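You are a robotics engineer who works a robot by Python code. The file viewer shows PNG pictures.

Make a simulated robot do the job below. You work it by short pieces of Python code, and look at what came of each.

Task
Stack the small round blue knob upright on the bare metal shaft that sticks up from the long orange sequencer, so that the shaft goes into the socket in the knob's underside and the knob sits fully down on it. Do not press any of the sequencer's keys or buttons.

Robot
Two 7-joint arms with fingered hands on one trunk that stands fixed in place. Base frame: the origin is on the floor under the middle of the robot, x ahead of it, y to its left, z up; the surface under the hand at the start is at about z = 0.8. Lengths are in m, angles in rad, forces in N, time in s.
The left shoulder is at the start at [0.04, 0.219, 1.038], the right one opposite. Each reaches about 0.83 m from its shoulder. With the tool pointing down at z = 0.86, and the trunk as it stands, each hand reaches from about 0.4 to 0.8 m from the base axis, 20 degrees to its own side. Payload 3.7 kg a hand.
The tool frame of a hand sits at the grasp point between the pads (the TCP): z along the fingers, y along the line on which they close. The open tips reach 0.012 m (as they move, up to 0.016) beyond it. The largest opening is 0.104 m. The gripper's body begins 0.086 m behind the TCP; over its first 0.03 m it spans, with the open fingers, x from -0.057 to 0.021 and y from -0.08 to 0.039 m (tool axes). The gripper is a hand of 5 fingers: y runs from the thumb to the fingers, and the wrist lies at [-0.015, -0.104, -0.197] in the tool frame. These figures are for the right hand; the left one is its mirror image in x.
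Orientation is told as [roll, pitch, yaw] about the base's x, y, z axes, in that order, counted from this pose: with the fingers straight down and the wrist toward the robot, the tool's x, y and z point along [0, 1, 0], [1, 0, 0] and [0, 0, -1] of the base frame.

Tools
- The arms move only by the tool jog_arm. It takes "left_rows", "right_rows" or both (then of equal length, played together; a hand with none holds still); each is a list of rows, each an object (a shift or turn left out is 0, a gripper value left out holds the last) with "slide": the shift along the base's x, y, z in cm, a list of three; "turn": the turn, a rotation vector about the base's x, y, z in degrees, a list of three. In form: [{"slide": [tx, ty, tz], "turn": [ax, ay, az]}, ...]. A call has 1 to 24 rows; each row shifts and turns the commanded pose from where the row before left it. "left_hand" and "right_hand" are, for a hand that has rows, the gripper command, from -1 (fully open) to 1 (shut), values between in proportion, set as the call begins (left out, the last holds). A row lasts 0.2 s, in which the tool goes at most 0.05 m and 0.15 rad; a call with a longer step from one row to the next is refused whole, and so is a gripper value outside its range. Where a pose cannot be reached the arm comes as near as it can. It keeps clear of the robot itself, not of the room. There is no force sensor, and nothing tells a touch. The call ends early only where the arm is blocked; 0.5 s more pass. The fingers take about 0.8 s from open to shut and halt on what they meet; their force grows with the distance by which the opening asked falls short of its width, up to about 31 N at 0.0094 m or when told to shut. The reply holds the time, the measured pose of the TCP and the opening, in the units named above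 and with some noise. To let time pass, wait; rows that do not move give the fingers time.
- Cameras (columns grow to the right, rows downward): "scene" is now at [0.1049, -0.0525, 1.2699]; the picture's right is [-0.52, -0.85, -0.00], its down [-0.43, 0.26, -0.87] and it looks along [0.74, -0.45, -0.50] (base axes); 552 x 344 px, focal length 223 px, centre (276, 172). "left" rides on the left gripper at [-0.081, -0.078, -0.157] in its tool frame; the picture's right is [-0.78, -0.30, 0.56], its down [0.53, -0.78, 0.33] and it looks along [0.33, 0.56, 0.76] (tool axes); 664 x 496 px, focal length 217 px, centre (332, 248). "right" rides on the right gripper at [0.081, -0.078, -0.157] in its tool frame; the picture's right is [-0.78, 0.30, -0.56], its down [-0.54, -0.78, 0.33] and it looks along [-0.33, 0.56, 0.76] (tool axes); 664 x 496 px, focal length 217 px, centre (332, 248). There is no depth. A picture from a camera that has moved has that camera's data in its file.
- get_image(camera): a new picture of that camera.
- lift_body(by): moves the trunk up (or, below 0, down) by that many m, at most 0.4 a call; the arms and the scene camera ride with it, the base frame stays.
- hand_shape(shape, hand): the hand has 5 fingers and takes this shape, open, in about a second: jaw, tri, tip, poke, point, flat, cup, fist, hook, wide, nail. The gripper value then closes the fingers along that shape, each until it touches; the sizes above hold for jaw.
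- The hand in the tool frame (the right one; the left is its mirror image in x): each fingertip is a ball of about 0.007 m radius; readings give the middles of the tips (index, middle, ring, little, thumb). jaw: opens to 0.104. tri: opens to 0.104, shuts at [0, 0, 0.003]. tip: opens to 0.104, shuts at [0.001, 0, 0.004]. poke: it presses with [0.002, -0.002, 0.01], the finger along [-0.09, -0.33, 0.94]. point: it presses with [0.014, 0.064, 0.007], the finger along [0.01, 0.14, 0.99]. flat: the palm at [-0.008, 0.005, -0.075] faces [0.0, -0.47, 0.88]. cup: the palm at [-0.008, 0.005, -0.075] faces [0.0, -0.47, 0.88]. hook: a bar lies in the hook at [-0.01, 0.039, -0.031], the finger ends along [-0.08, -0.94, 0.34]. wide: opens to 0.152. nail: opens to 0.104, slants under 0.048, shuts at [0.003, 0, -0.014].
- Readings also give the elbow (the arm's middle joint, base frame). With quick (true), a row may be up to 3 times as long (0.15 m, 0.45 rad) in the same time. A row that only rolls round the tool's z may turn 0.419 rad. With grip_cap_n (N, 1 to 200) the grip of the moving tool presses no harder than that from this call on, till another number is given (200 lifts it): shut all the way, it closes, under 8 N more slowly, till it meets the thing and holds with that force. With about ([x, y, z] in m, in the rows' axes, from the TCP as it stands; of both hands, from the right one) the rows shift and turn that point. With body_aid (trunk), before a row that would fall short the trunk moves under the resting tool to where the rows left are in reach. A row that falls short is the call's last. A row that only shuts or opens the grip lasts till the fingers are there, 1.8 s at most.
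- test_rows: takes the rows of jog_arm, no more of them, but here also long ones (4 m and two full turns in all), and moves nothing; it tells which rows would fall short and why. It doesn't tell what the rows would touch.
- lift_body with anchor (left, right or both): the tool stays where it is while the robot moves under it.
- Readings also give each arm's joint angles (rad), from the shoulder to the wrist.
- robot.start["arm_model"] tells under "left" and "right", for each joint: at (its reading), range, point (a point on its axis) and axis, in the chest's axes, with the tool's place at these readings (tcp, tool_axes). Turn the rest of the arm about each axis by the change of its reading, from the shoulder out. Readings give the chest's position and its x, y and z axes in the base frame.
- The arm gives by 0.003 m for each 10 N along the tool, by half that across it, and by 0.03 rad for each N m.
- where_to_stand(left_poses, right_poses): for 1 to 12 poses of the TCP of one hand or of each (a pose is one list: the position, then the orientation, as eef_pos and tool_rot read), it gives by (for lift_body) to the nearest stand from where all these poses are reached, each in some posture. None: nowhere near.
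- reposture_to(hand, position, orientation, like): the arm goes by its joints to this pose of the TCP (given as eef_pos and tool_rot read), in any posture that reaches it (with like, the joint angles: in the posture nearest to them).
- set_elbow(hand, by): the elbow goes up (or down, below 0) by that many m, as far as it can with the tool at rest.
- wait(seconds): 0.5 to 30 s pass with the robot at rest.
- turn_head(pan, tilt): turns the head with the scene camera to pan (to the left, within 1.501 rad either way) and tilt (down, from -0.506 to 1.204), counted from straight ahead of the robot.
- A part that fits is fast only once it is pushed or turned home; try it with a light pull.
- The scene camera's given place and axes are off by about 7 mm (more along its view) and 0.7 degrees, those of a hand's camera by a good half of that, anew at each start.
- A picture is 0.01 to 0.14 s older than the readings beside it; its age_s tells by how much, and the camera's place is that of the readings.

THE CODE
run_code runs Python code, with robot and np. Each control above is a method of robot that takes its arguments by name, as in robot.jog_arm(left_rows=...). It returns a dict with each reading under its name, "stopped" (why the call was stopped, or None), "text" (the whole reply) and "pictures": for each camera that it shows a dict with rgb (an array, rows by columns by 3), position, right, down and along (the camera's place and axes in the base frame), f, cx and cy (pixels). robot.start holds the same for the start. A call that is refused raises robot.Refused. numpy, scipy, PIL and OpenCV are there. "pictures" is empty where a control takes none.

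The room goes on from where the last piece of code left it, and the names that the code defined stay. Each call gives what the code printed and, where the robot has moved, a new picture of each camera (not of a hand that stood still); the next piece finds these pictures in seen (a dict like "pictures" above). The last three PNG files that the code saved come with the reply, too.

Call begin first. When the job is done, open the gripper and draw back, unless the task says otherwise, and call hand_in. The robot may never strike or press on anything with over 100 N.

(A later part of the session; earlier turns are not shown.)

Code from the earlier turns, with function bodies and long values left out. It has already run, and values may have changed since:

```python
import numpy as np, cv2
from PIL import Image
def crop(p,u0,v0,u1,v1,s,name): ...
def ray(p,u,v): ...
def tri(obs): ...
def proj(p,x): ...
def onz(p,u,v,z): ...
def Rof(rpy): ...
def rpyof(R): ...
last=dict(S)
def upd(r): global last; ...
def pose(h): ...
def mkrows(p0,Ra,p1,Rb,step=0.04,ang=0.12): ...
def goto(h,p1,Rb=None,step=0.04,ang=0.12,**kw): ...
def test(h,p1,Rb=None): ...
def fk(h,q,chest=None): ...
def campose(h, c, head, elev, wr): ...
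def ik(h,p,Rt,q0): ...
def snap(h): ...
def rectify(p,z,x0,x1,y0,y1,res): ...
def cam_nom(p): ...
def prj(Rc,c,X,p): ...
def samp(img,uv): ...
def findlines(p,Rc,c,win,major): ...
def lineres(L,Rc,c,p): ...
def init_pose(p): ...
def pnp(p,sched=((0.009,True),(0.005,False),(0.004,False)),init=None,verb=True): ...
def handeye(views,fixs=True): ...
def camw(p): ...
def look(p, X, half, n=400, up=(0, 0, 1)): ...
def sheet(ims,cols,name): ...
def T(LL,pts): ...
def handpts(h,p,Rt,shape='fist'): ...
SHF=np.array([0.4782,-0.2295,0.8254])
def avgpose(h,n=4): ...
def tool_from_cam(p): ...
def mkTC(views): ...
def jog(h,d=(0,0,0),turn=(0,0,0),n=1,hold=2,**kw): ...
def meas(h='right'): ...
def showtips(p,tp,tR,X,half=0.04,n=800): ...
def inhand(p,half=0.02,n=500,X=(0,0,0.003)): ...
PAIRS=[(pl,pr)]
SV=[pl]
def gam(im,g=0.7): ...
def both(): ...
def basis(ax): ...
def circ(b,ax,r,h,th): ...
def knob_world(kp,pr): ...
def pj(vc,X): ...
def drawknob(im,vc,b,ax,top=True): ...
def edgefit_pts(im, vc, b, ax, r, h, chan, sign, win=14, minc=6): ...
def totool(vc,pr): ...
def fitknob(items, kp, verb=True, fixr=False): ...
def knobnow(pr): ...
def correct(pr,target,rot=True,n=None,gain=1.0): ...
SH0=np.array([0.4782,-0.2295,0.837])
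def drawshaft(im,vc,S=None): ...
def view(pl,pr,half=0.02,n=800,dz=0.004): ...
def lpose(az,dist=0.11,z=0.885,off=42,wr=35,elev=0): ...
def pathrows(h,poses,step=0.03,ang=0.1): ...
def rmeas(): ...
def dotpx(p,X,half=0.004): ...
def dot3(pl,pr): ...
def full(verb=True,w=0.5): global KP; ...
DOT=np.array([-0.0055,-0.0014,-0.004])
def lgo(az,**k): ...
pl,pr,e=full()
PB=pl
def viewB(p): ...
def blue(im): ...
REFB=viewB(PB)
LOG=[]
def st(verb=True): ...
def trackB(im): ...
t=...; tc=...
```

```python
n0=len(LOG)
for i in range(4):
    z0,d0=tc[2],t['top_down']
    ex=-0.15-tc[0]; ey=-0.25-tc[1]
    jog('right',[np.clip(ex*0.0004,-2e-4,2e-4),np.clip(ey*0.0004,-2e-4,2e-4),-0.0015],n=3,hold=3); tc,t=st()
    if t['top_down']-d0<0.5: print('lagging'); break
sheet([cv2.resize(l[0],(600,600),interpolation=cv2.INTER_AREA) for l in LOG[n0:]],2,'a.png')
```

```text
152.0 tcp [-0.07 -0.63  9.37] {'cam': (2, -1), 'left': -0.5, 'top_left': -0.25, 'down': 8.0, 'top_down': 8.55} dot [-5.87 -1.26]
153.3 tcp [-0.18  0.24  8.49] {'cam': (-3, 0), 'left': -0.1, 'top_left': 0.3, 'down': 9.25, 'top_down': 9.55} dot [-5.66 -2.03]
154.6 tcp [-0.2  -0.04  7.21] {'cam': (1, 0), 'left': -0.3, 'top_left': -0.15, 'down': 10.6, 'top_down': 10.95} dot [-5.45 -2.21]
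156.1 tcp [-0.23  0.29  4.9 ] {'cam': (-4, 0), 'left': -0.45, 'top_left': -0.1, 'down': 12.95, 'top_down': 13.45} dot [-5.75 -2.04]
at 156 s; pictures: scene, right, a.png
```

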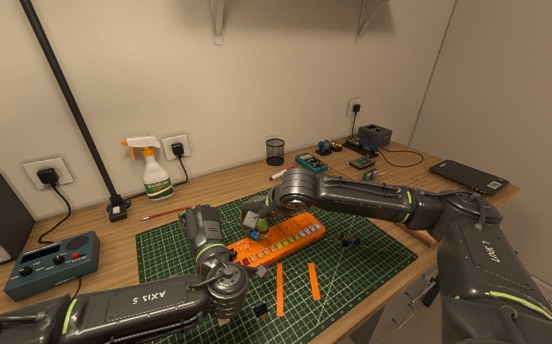

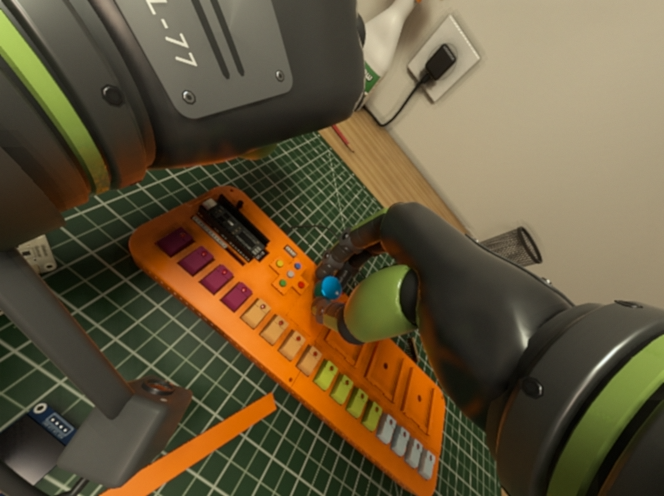

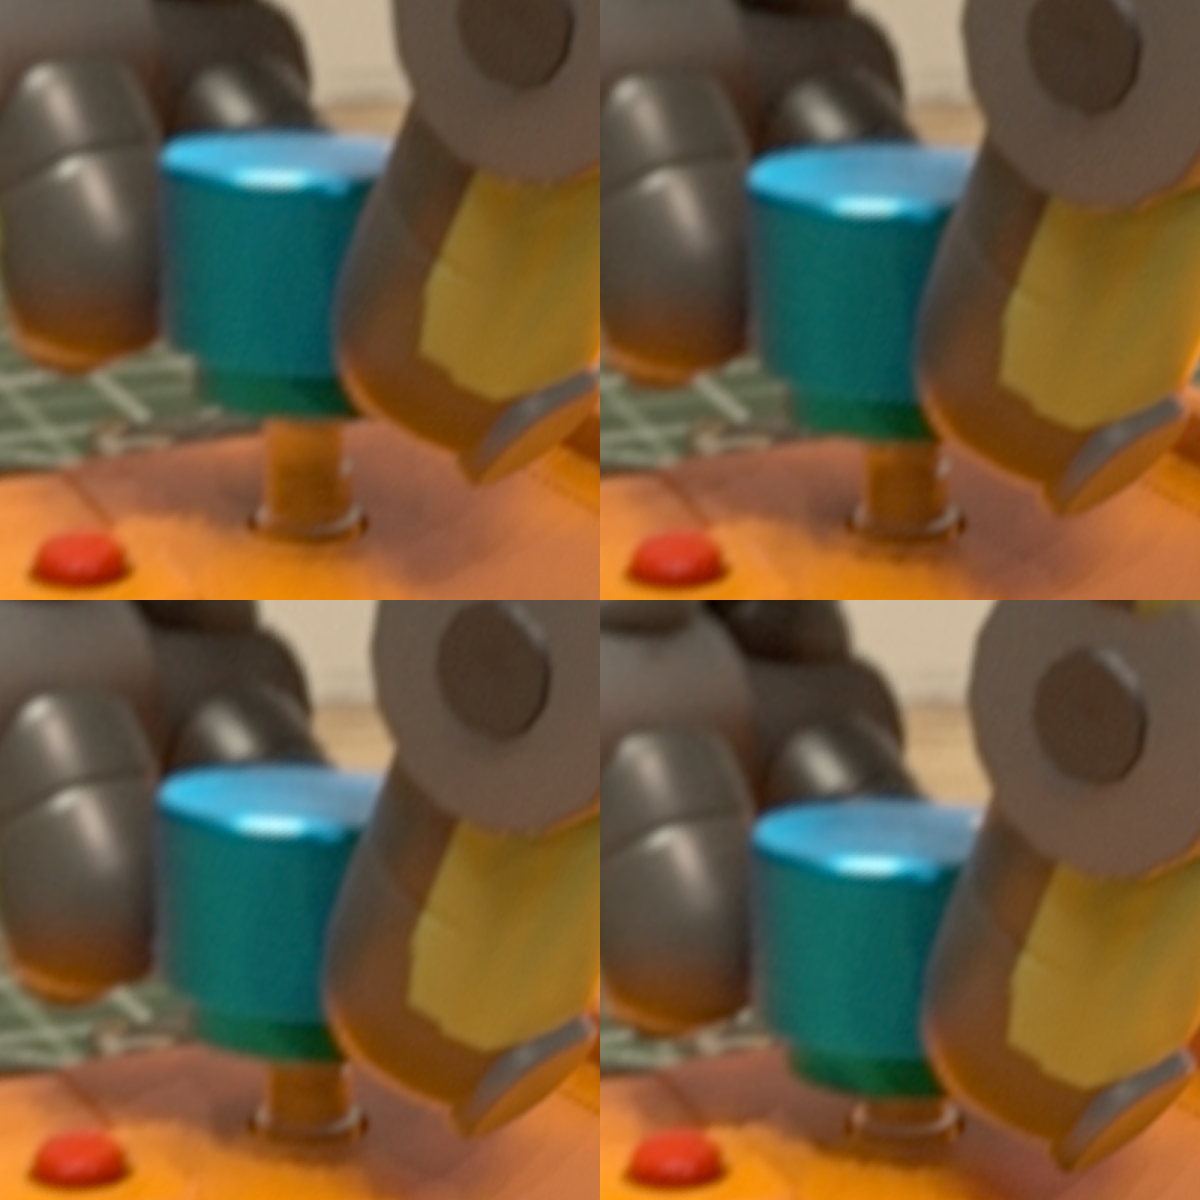

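```python
n0=len(LOG)
jog('right',[0,-0.0002,-0.001],n=2,hold=3); tc,t=st()
r=upd(robot.jog_arm(right_rows=[{}]*5,right_hand=0.47)); print(r['right_opening'],r['right_fingertips'])
tc,t=st()
sheet([l[0] for l in LOG[n0:]],2,'a.png')
```

```text
157.1 tcp [-0.19 -0.2   3.24] {'cam': (-2, 0), 'left': -0.7, 'top_left': -0.65, 'down': 13.85, 'top_down': 15.15} dot [-5.72 -2.09]
0.0273 [[0.0099, 0.0213, 0.0039], [-0.0095, 0.0217, 0.0043], [-0.0246, -0.0071, -0.0562], [-0.0358, -0.0083, -0.0611], [-0.0002, -0.0225, 0.0033]]
159.1 tcp [-0.17 -0.21  3.37] {'cam': (-3, 1), 'left': -1.05, 'top_left': -0.85, 'down': 15.35, 'top_down': 16.45} dot [-4.73 -2.98]
at 159 s; pictures: scene, right, a.png
```

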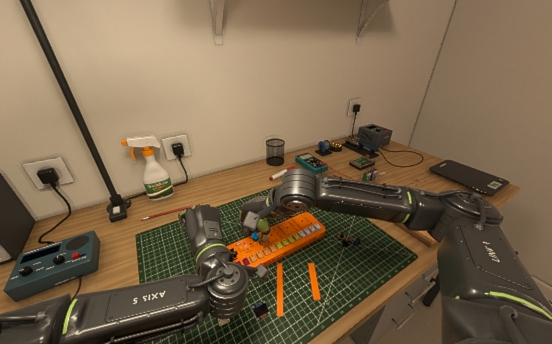

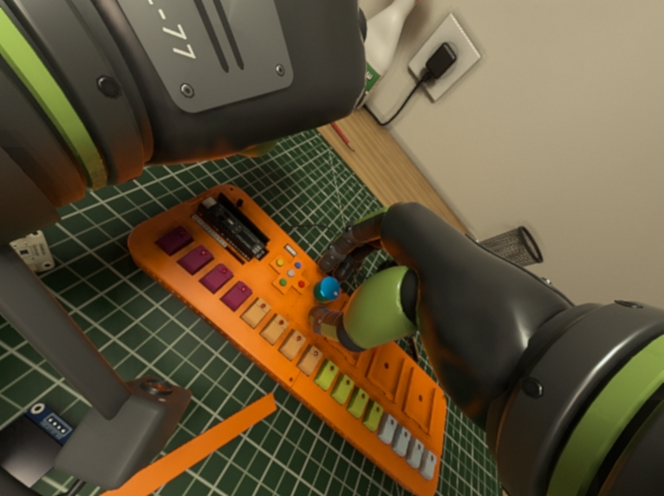

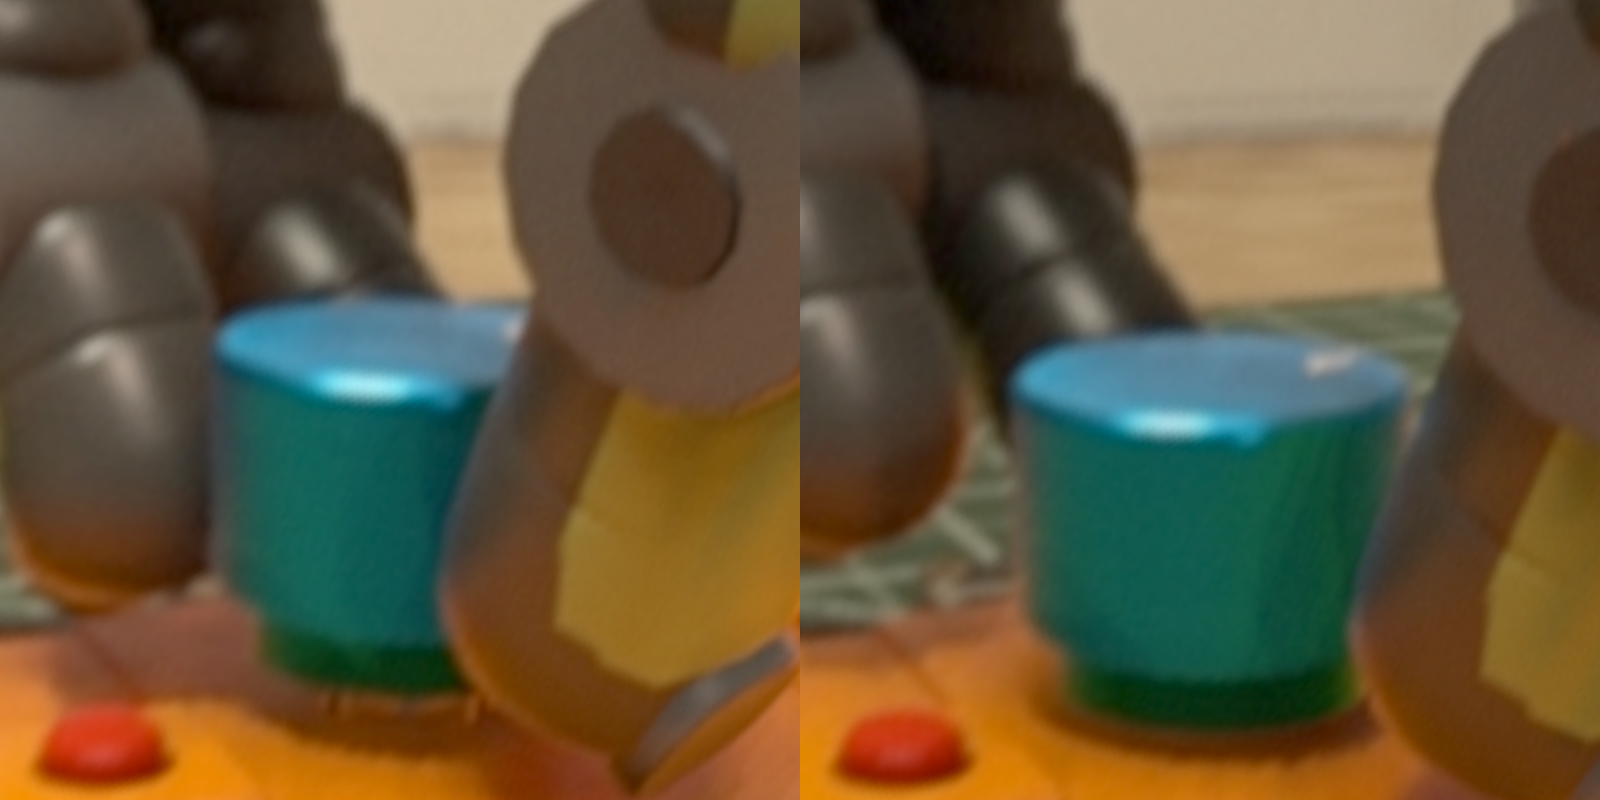

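```python
jog('right',[0,0,0.02],n=5,hold=1)
jog('right',[0,0,0.02],n=2,hold=3)
pl=snap('left'); pr=snap('right'); pnp(pl); pnp(pr); pr['tp'],pr['tR']=tool_from_cam(pr)
FB=(pl,pr)
im,vc=look(pl,SH0+[0,0,-0.003],0.018,800); im2=gam(im)
Xd=SH0+np.array([-0.0002,-0.0057,0.0065])
a=dotpx(pl,Xd); c=dotpx(pr,Xd); Y,res=tri([a[:3],c[:3]]); print('dot',(Y-SH0)*1000,res)
drawknob(im2,vc,np.array([SH0[0],SH0[1]-0.0003,SHF[2]]),np.array([0,0,1.]))
sheet([gam(im),im2],2,'a.png')
Image.fromarray(gam(look(pr,SH0,0.03,700)[0])).save('b.png')
```

```text
151 med res 0.091 dc mm [-0.9701 -0.6834 -0.1285] drot deg [-0.02    0.0285  0.091 ]
521 med res 0.067 dc mm [ 0.3595 -0.8782  0.8604] drot deg [0.0669 0.0668 0.0504]
dot [-0.671  -6.6219  5.562 ] [array([-0.01,  0.  ]), array([ 0.01, -0.  ])]
at 162 s; pictures: scene, right, a.png, b.png
```

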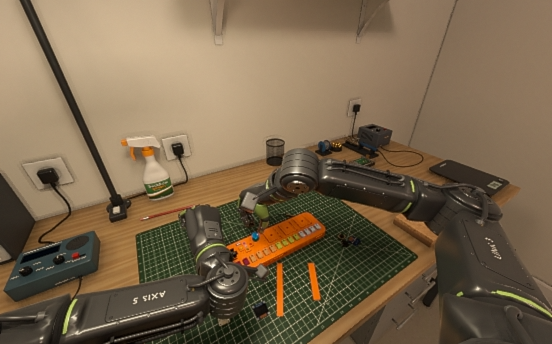

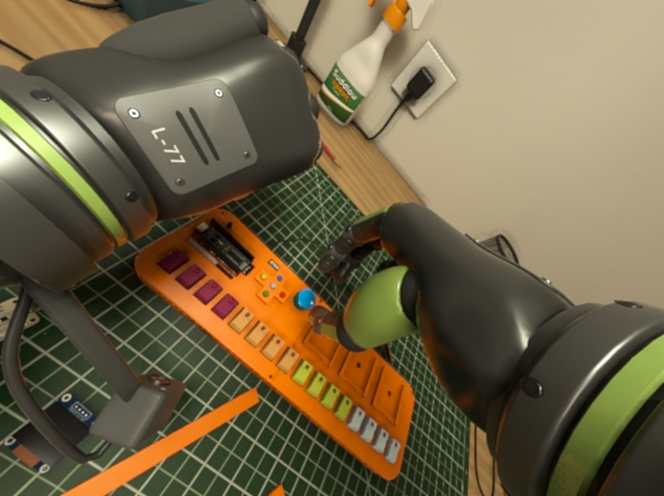

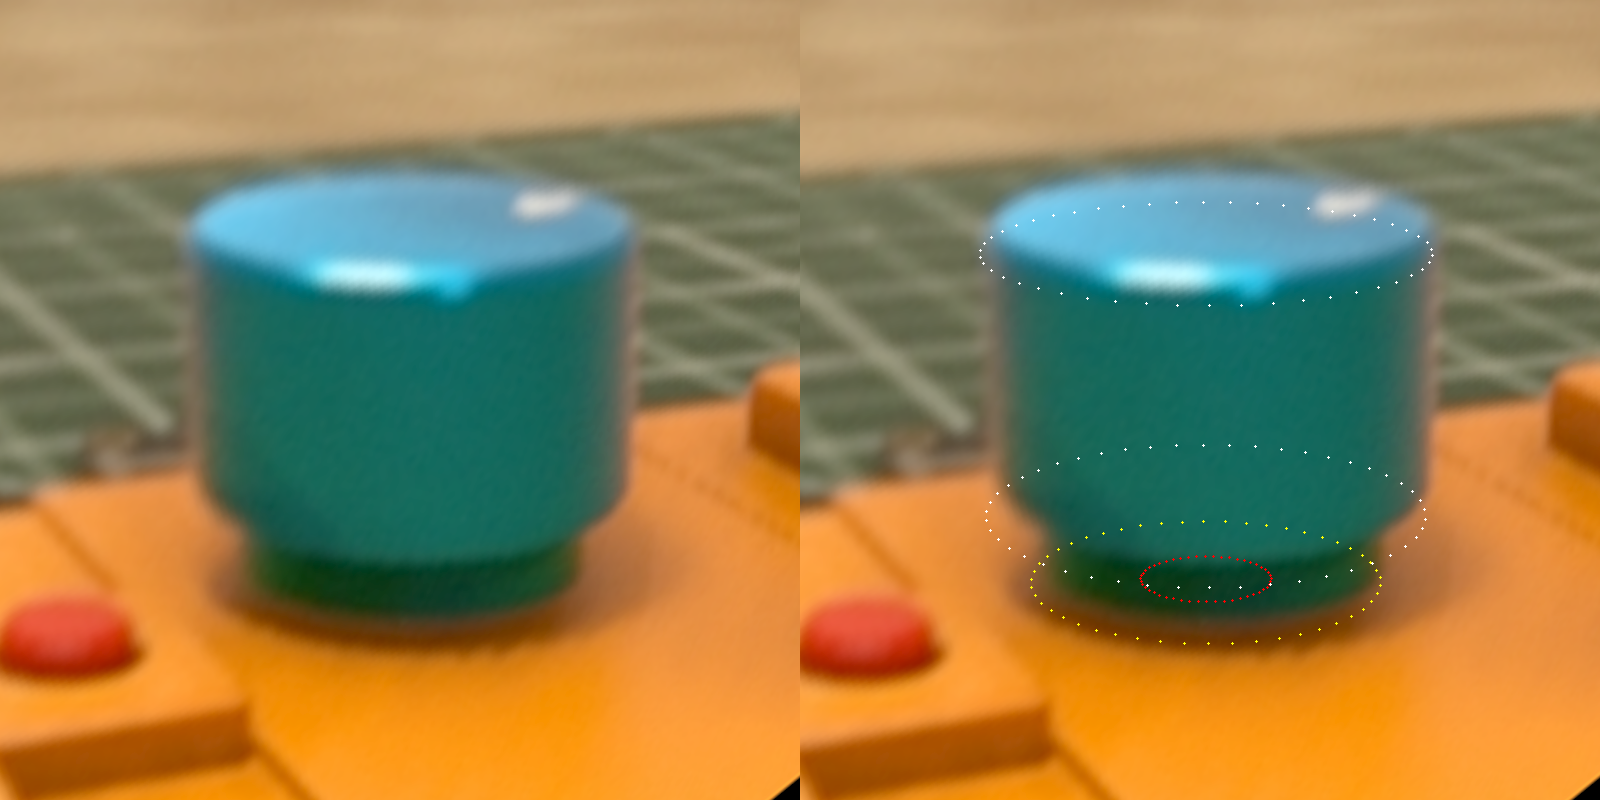

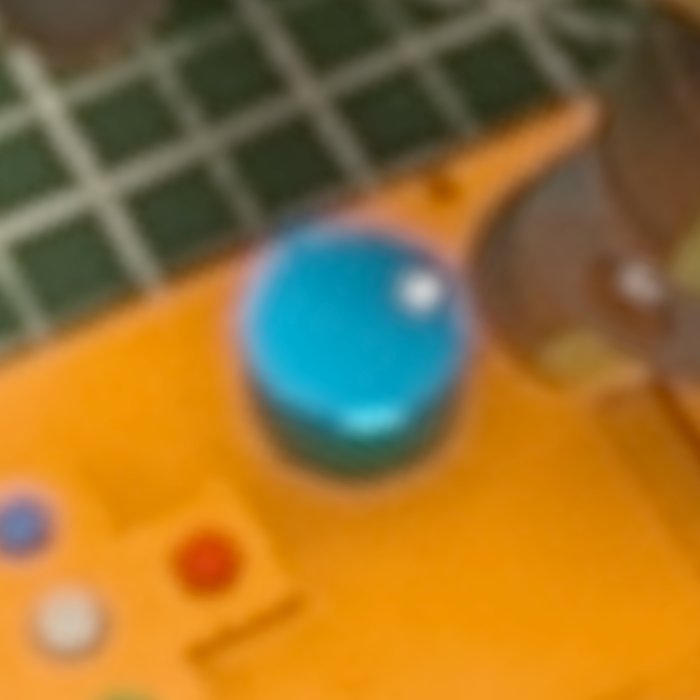

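```python
a_,b_=PAIRS[1]
im,vc=look(a_,b_['tp']+b_['tR']@[-0.0004,0.0001,0.0122],0.005,700)
f=cv2.GaussianBlur(im.astype(np.float32),(0,0),4); f=(f-f.min((0,1)))/(f.max((0,1))-f.min((0,1)))
Image.fromarray((255*f**0.7).astype(np.uint8)).save('a.png'); print('dist',np.linalg.norm(vc['position']-(b_['tp']+b_['tR']@[0,0,0.0122])))
jog('right',[0,-0.01,0.03],n=2,hold=2)
r=upd(robot.hand_shape(shape='poke',hand='right')); print(r['right_fingertips'],r['right_opening'],r['right_eef_pos'])
```

```text
dist 0.06683687878022017
[[0.0015, 0.0049, 0.0038], [-0.009, -0.0037, -0.0418], [-0.0248, -0.0076, -0.0493], [-0.0385, -0.0079, -0.055], [0.0109, 0.0017, -0.0382]] 0.0 [0.4786, -0.2409, 0.9113]
at 164 s; pictures: scene, right, a.png
```

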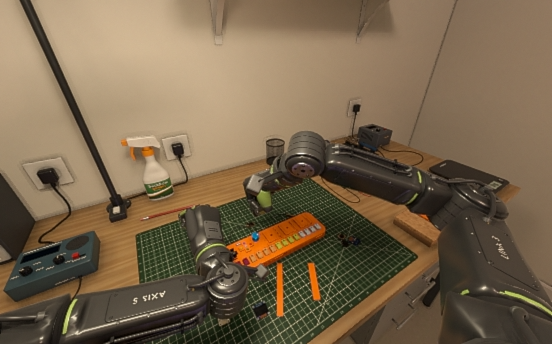

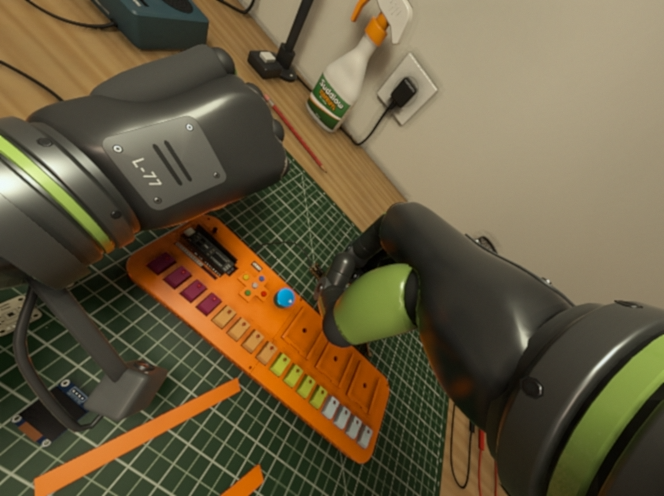

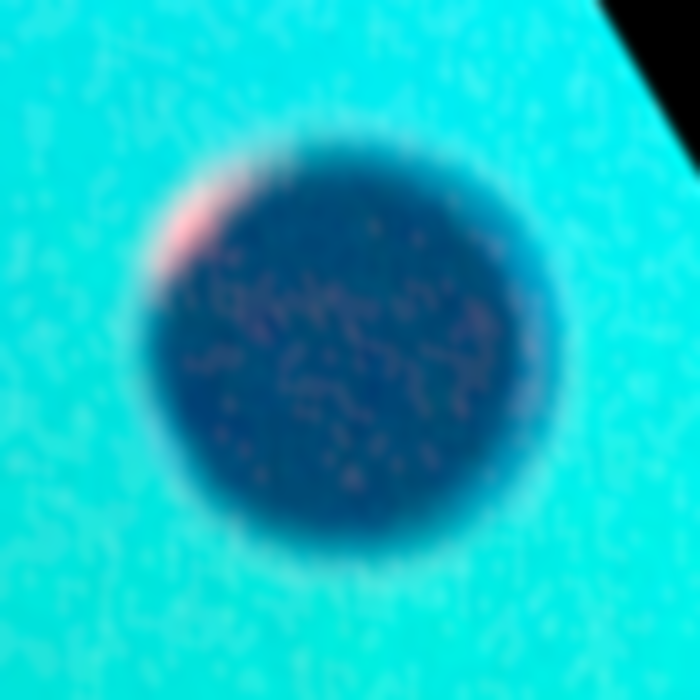

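```python
KT=SH0+[0,-0.0003,0.0054]
upd(robot.wait(seconds=0.5)); print(last['right_fingertips'][0])
def tipnow():
    pr=snap('right'); pnp(pr,sched=((0.005,False),(0.004,False)),verb=False); pr['tp'],pr['tR']=tool_from_cam(pr)
    X=pr['tp']+pr['tR']@np.array(last['right_fingertips'][0])-[0,0,0.007]; print('tip-knobtop mm',((X-KT)*1000).round(2)); return X-KT
e=tipnow(); jog('right',np.array([0,0,0.015])-e,n=5,hold=3)
e=tipnow(); jog('right',np.array([0,0,0.003])-e,n=4,hold=3)
e=tipnow()
def vB():
    p=snap('left'); p['Rm'],p['cm']=FB[0]['Rm'],FB[0]['cm']; return gam(look(p,SH0+[0,0,0.002],0.02,700)[0])
I0=vB(); Image.fromarray(I0).save('a.png')
```

```text
[0.0028, -0.0001, 0.0019]
tip-knobtop mm [-0.14 -8.38 58.5 ]
tip-knobtop mm [-0.31 -0.08 14.14]
tip-knobtop mm [0.65 0.15 3.55]
at 168 s; pictures: scene, right, a.png
```

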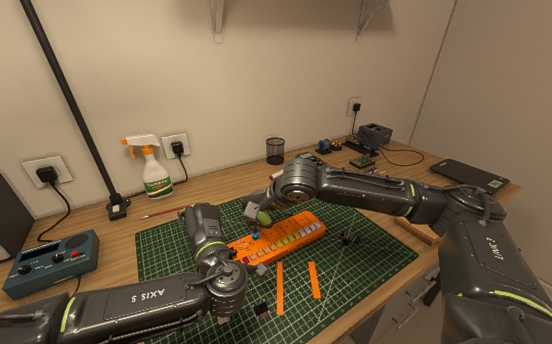

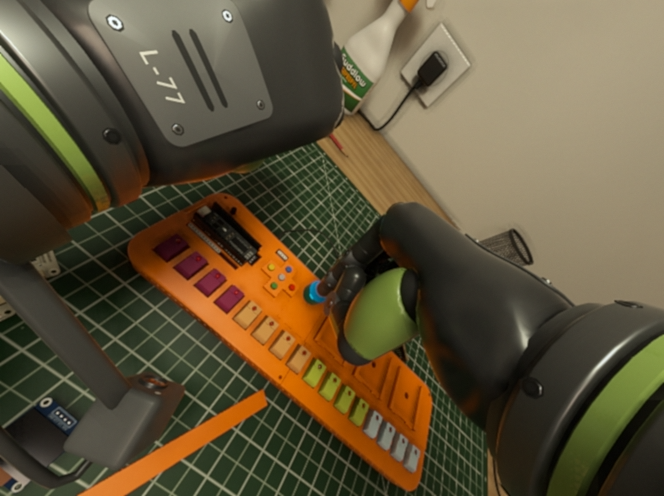

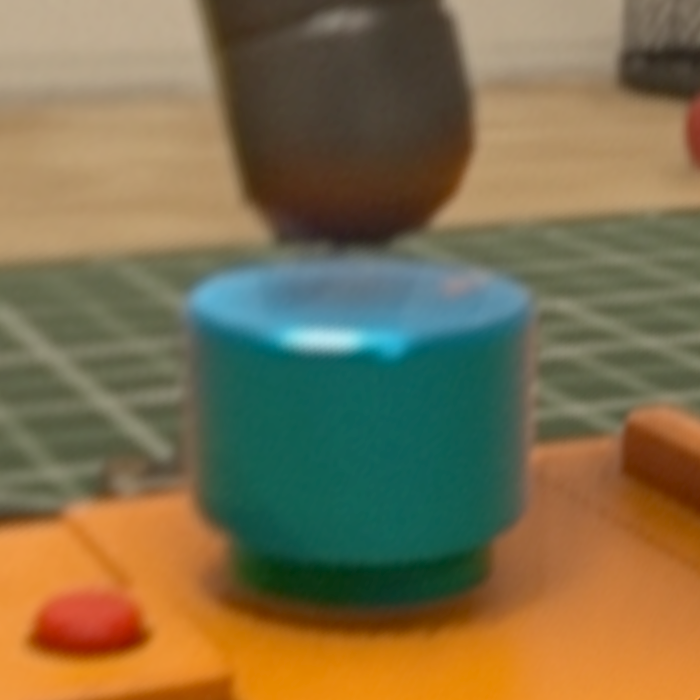

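```python
jog('right',[-0.0005,-0.0003,-0.003],n=3,hold=3); e=tipnow(); I1=vB()
jog('right',[0,0,-0.0018],n=3,hold=3); e=tipnow(); I2=vB()
jog('right',[0,0,0.012],n=3,hold=3); e=tipnow(); I3=vB()
def shift(a,b,box,r=25):
    g=lambda a:cv2.GaussianBlur((a[...,1]/(a[...,0]+10.)).astype(np.float32),(0,0),2)
    x0,y0,x1,y1=box; m=cv2.matchTemplate(np.ascontiguousarray(g(b)[y0-r:y1+r,x0-r:x1+r]),np.ascontiguousarray(g(a)[y0:y1,x0:x1]),cv2.TM_SQDIFF); k=np.unravel_index(m.argmin(),m.shape); return np.array([k[1]-r,k[0]-r])
for I in (I1,I2,I3): print('knob vs red button, mm',(shift(I0,I,(200,520,520,640))-shift(I0,I,(28,575,165,670)))/17.5)
sheet([I0,I1,I2,I3],2,'a.png')
```

```text
tip-knobtop mm [-2.6   0.03  1.23]
tip-knobtop mm [0.12 0.41 2.18]
tip-knobtop mm [-0.54  0.29 10.87]
knob vs red button, mm [0.0571 0.0571]
knob vs red button, mm [-0.1714 -0.1714]
knob vs red button, mm [-0.2286 -0.9714]
at 172 s; pictures: scene, right, a.png
```

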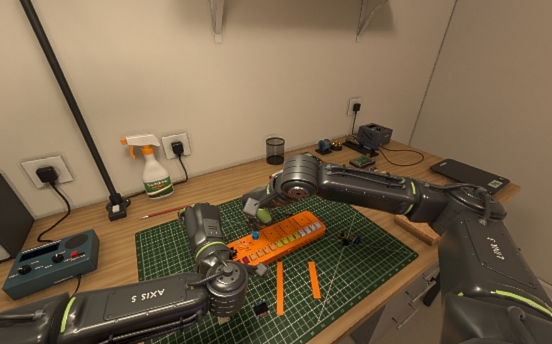

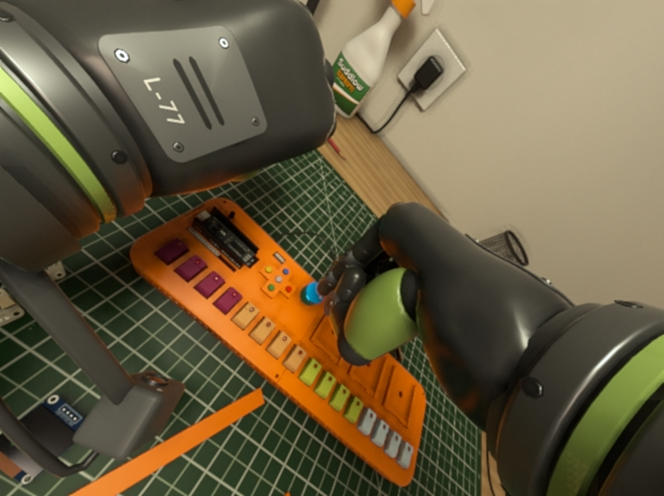

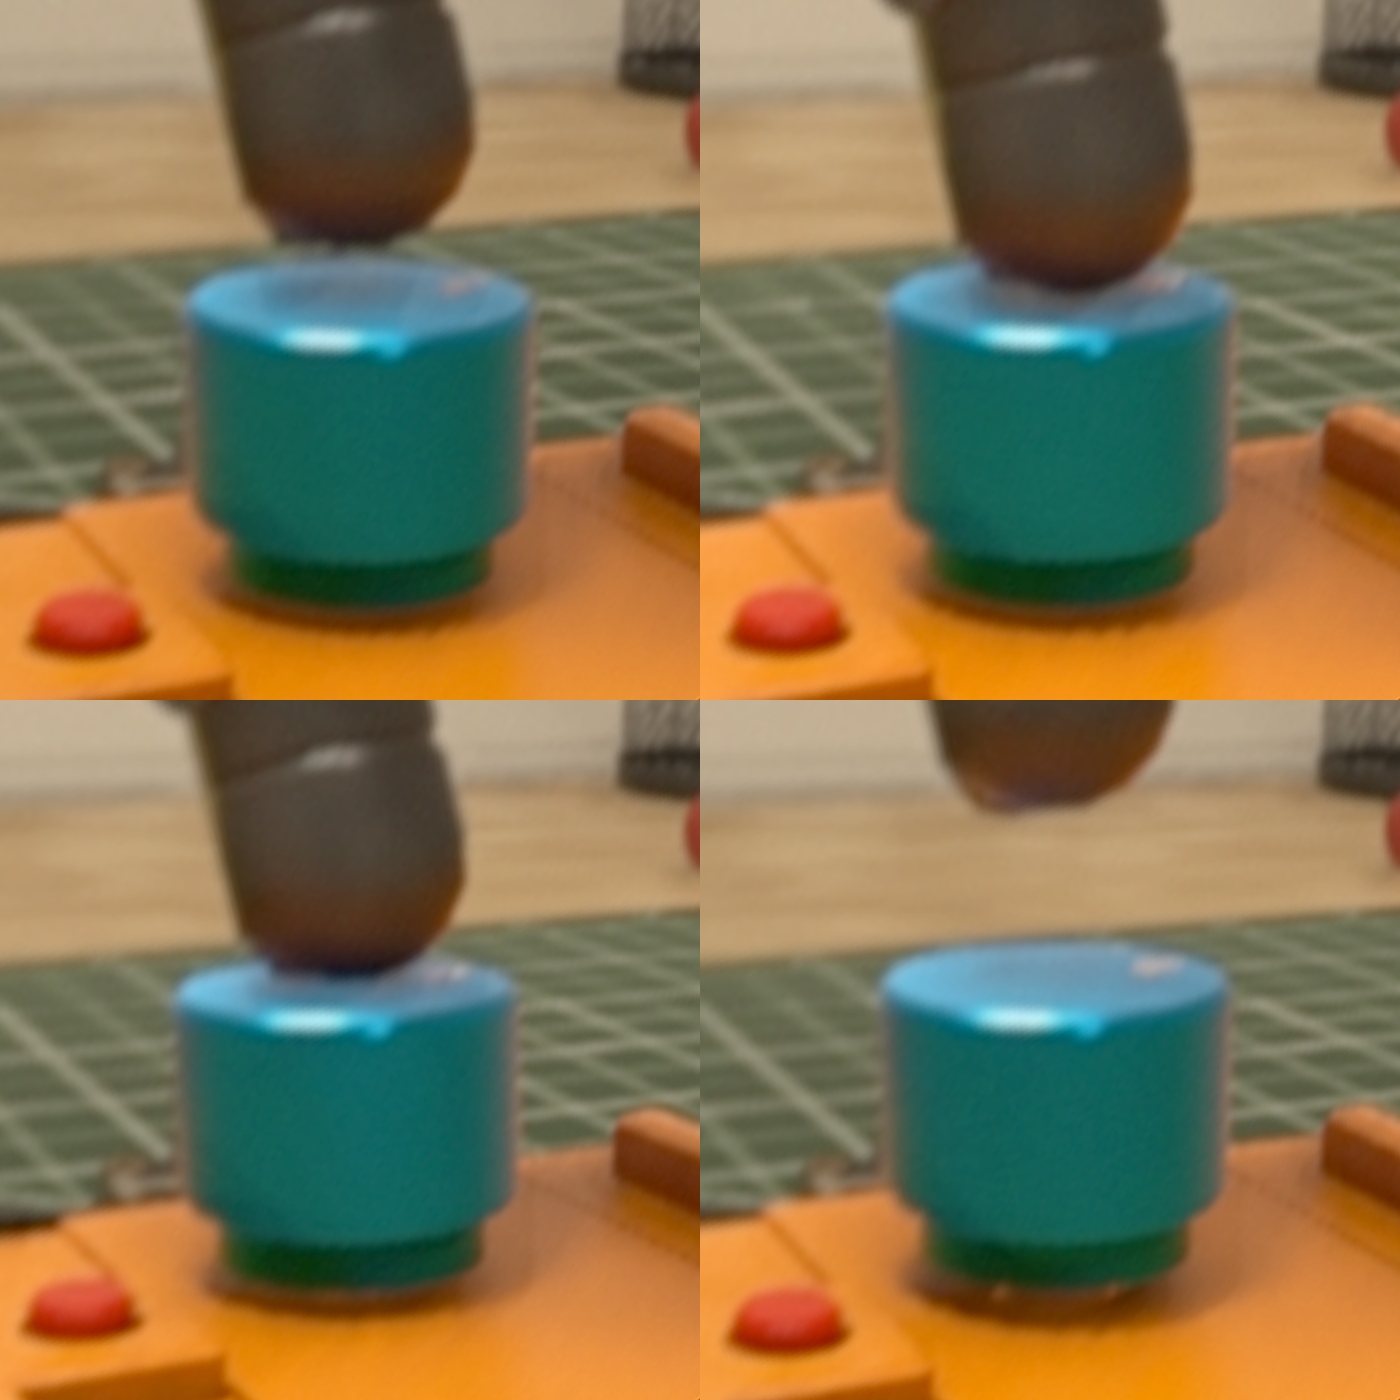

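```python
upd(robot.wait(seconds=1.5)); I4=vB()
print('knob vs red button, mm',(shift(I0,I4,(200,520,520,640))-shift(I0,I4,(28,575,165,670)))/17.5)
for I in (I1,I2,I3,I4): print('red',shift(I0,I,(28,575,165,670)),'mat',shift(I0,I,(28,270,165,440)),'knobtop',shift(I0,I,(180,290,330,400)))
sheet([I0,I4],2,'a.png')
```

```text
knob vs red button, mm [-0.2286 -1.0286]
red [ 0 -3] mat [-10   0] knobtop [ 2 -2]
red [ -7 -15] mat [-1 -1] knobtop [-12 -16]
red [-1 -2] mat [-1  1] knobtop [ -7 -20]
red [-2 -3] mat [0 0] knobtop [ -8 -21]
at 173 s; pictures: scene, a.png
```

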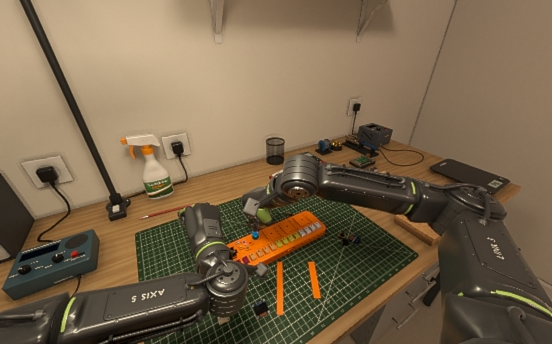

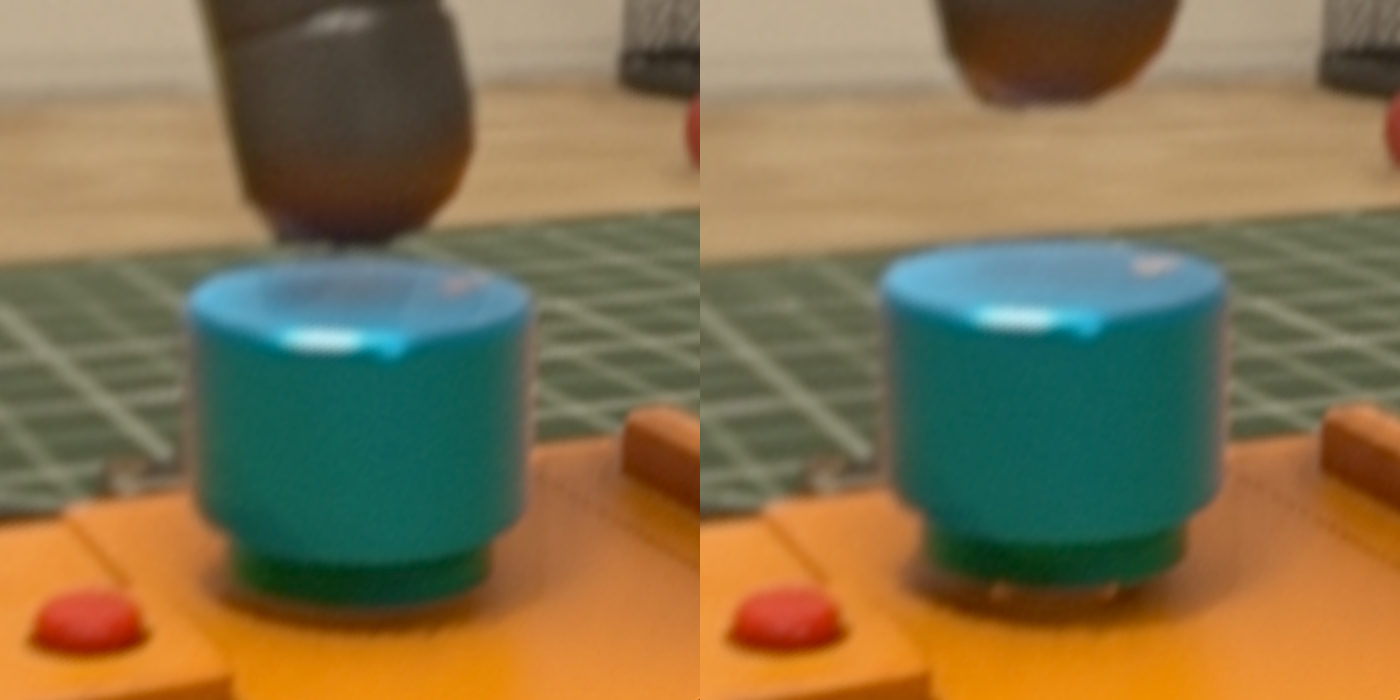

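```python
def level(I):
    s=shift(I0,I,(28,575,165,670)); kb=shift(I0,I,(200,520,520,640))-s
    print('   red px',s,'knob above seated level mm',round(-kb[1]/17.5,2),'sideways',round(kb[0]/17.5,2)); return -kb[1]/17.5,s
e=tipnow(); jog('right',np.array([-0.0005,0,0.004])-e,n=3,hold=3); e=tipnow(); I=vB(); level(I); ims=[I]
for i in range(9):
    jog('right',[-0.0001,0,-0.0006],n=1,hold=2); e=tipnow(); I=vB(); h,s=level(I); ims.append(I)
    if h<0.25 or abs(s[1])>7 or e[2]<0.0002: break
jog('right',[-0.0005,0,0.003],n=3,hold=0)
jog('right',[0,0,0.012],n=2,hold=3); e=tipnow(); I5=vB(); level(I5)
sheet([cv2.resize(a,(467,467),interpolation=cv2.INTER_AREA) for a in ims[-5:]+[I5]],3,'a.png')
```

```text
tip-knobtop mm [-1.21 -0.36 10.7 ]
tip-knobtop mm [-0.9   0.16  4.48]
   red px [-1 -3] knob above seated level mm 0.97 sideways -0.17
tip-knobtop mm [-1.26 -0.35  4.09]
   red px [-1 -3] knob above seated level mm 0.97 sideways -0.29
tip-knobtop mm [-1.1  -0.84  2.62]
   red px [-1 -3] knob above seated level mm 0.97 sideways -0.23
tip-knobtop mm [-1.42  0.03  2.33]
   red px [-1 -3] knob above seated level mm 0.97 sideways -0.17
tip-knobtop mm [-1.59  0.16  2.59]
   red px [ 0 -3] knob above seated level mm 0.97 sideways -0.23
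tip-knobtop mm [-1.25  0.31  2.9 ]
   red px [ 0 -3] knob above seated level mm 0.97 sideways -0.34
tip-knobtop mm [0.21 0.62 2.23]
   red px [ 2 -3] knob above seated level mm 0.97 sideways -0.23
tip-knobtop mm [-3.46  1.12  2.84]
   red px [-2 -3] knob above seated level mm 0.97 sideways -0.17
tip-knobtop mm [-6.36 -0.16  3.67]
   red px [ 1 -3] knob above seated level mm 0.91 sideways -0.17
tip-knobtop mm [-8.08  1.75  1.87]
   red px [-1 -2] knob above seated level mm 0.97 sideways -0.23
tip-knobtop mm [-3.24 -1.58 13.61]
   red px [-2 -3] knob above seated level mm 0.97 sideways -0.23
at 186 s; pictures: scene, a.png
```

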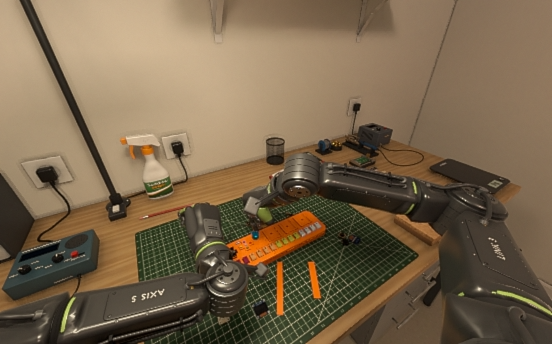

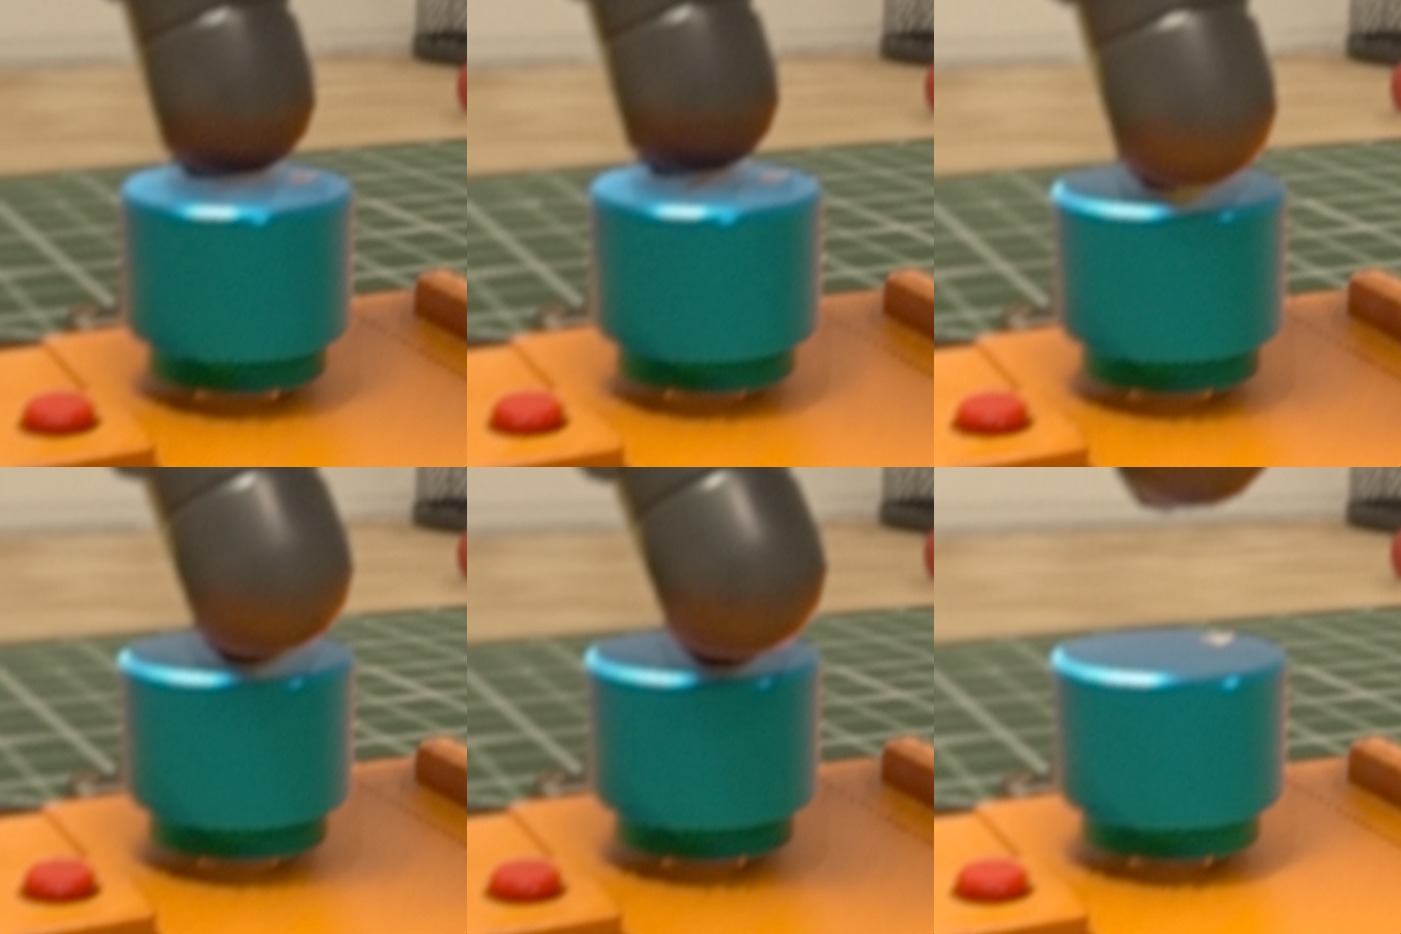

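```python
jog('right',[0,0,0.03],n=3,hold=2)
upd(robot.hand_shape(shape='tri',hand='right')); upd(robot.jog_arm(right_rows=[{}]*4,right_hand=0.35))
def ortho(p,az,X,half=0.016,n=800):
    # picture rectified onto the vertical plane through X facing the camera
    Rc,c=camw(p); a=X-c; a[2]=0; a/=np.linalg.norm(a); r=np.cross(a,[0,0,1.]); d=np.array([0,0,-1.])
    g=(np.arange(n)+0.5-n/2)/(n/2)*half
    uv,_=prj(Rc,c,X+g[None,:,None]*r+g[:,None,None]*d,p)
    im=gam(cv2.remap(np.asarray(p['rgb']),(uv[...,0]-0.5).astype(np.float32),(uv[...,1]-0.5).astype(np.float32),cv2.INTER_CUBIC))
    for k in range(-15,16,5):
        q=int(n/2+k*0.001/half*n/2)
        im[q,::6]=255; im[::6,q]=255
    return im
upd(robot.wait(seconds=0.5)); pb=snap('left'); pnp(pb)
Xo=SH0+[0,-0.0003,-0.003]
sheet([ortho(PB,0,Xo),ortho(FB[0],0,Xo),ortho(pb,0,Xo)],3,'a.png')
ok=lgo(135,dist=0.115,z=0.875,elev=9) and lgo(112,dist=0.12,z=0.882,elev=5) and lgo(92,dist=0.11,z=0.882,elev=3)
upd(robot.wait(seconds=0.5)); pa=snap('left'); pnp(pa)
sheet([ortho(SV[1],0,Xo),ortho(pa,0,Xo)],2,'b.png')
```

```text
149 med res 0.09 dc mm [-1.0367 -0.5504 -0.1642] drot deg [0.0102 0.0315 0.0811]
left [ 0.588  -0.1253  0.8921] [ 0.834 -0.697 -0.98 ] 0.0
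   elbow [0.3544, 0.2309, 0.9813] [1.401, 0.101, -1.71, 1.634, -0.209, -1.211, 1.112]
left [ 0.6168 -0.172   0.8832] [ 0.765 -0.662 -1.333] 0.0
   elbow [0.3547, 0.2433, 0.9907] [1.443, 0.136, -1.707, 1.415, -0.22, -0.555, 1.18]
left [ 0.6277 -0.2361  0.879 ] [ 0.728 -0.633 -1.662] 0.0
   elbow [0.3493, 0.1914, 0.9791] [1.395, -0.03, -1.587, 0.97, -0.314, 0.091, 1.161]
198 med res 0.056 dc mm [ 0.0256  0.308  -0.193 ] drot deg [-0.017   0.0514 -0.0494]
at 196 s; pictures: scene, right, left, b.png
```

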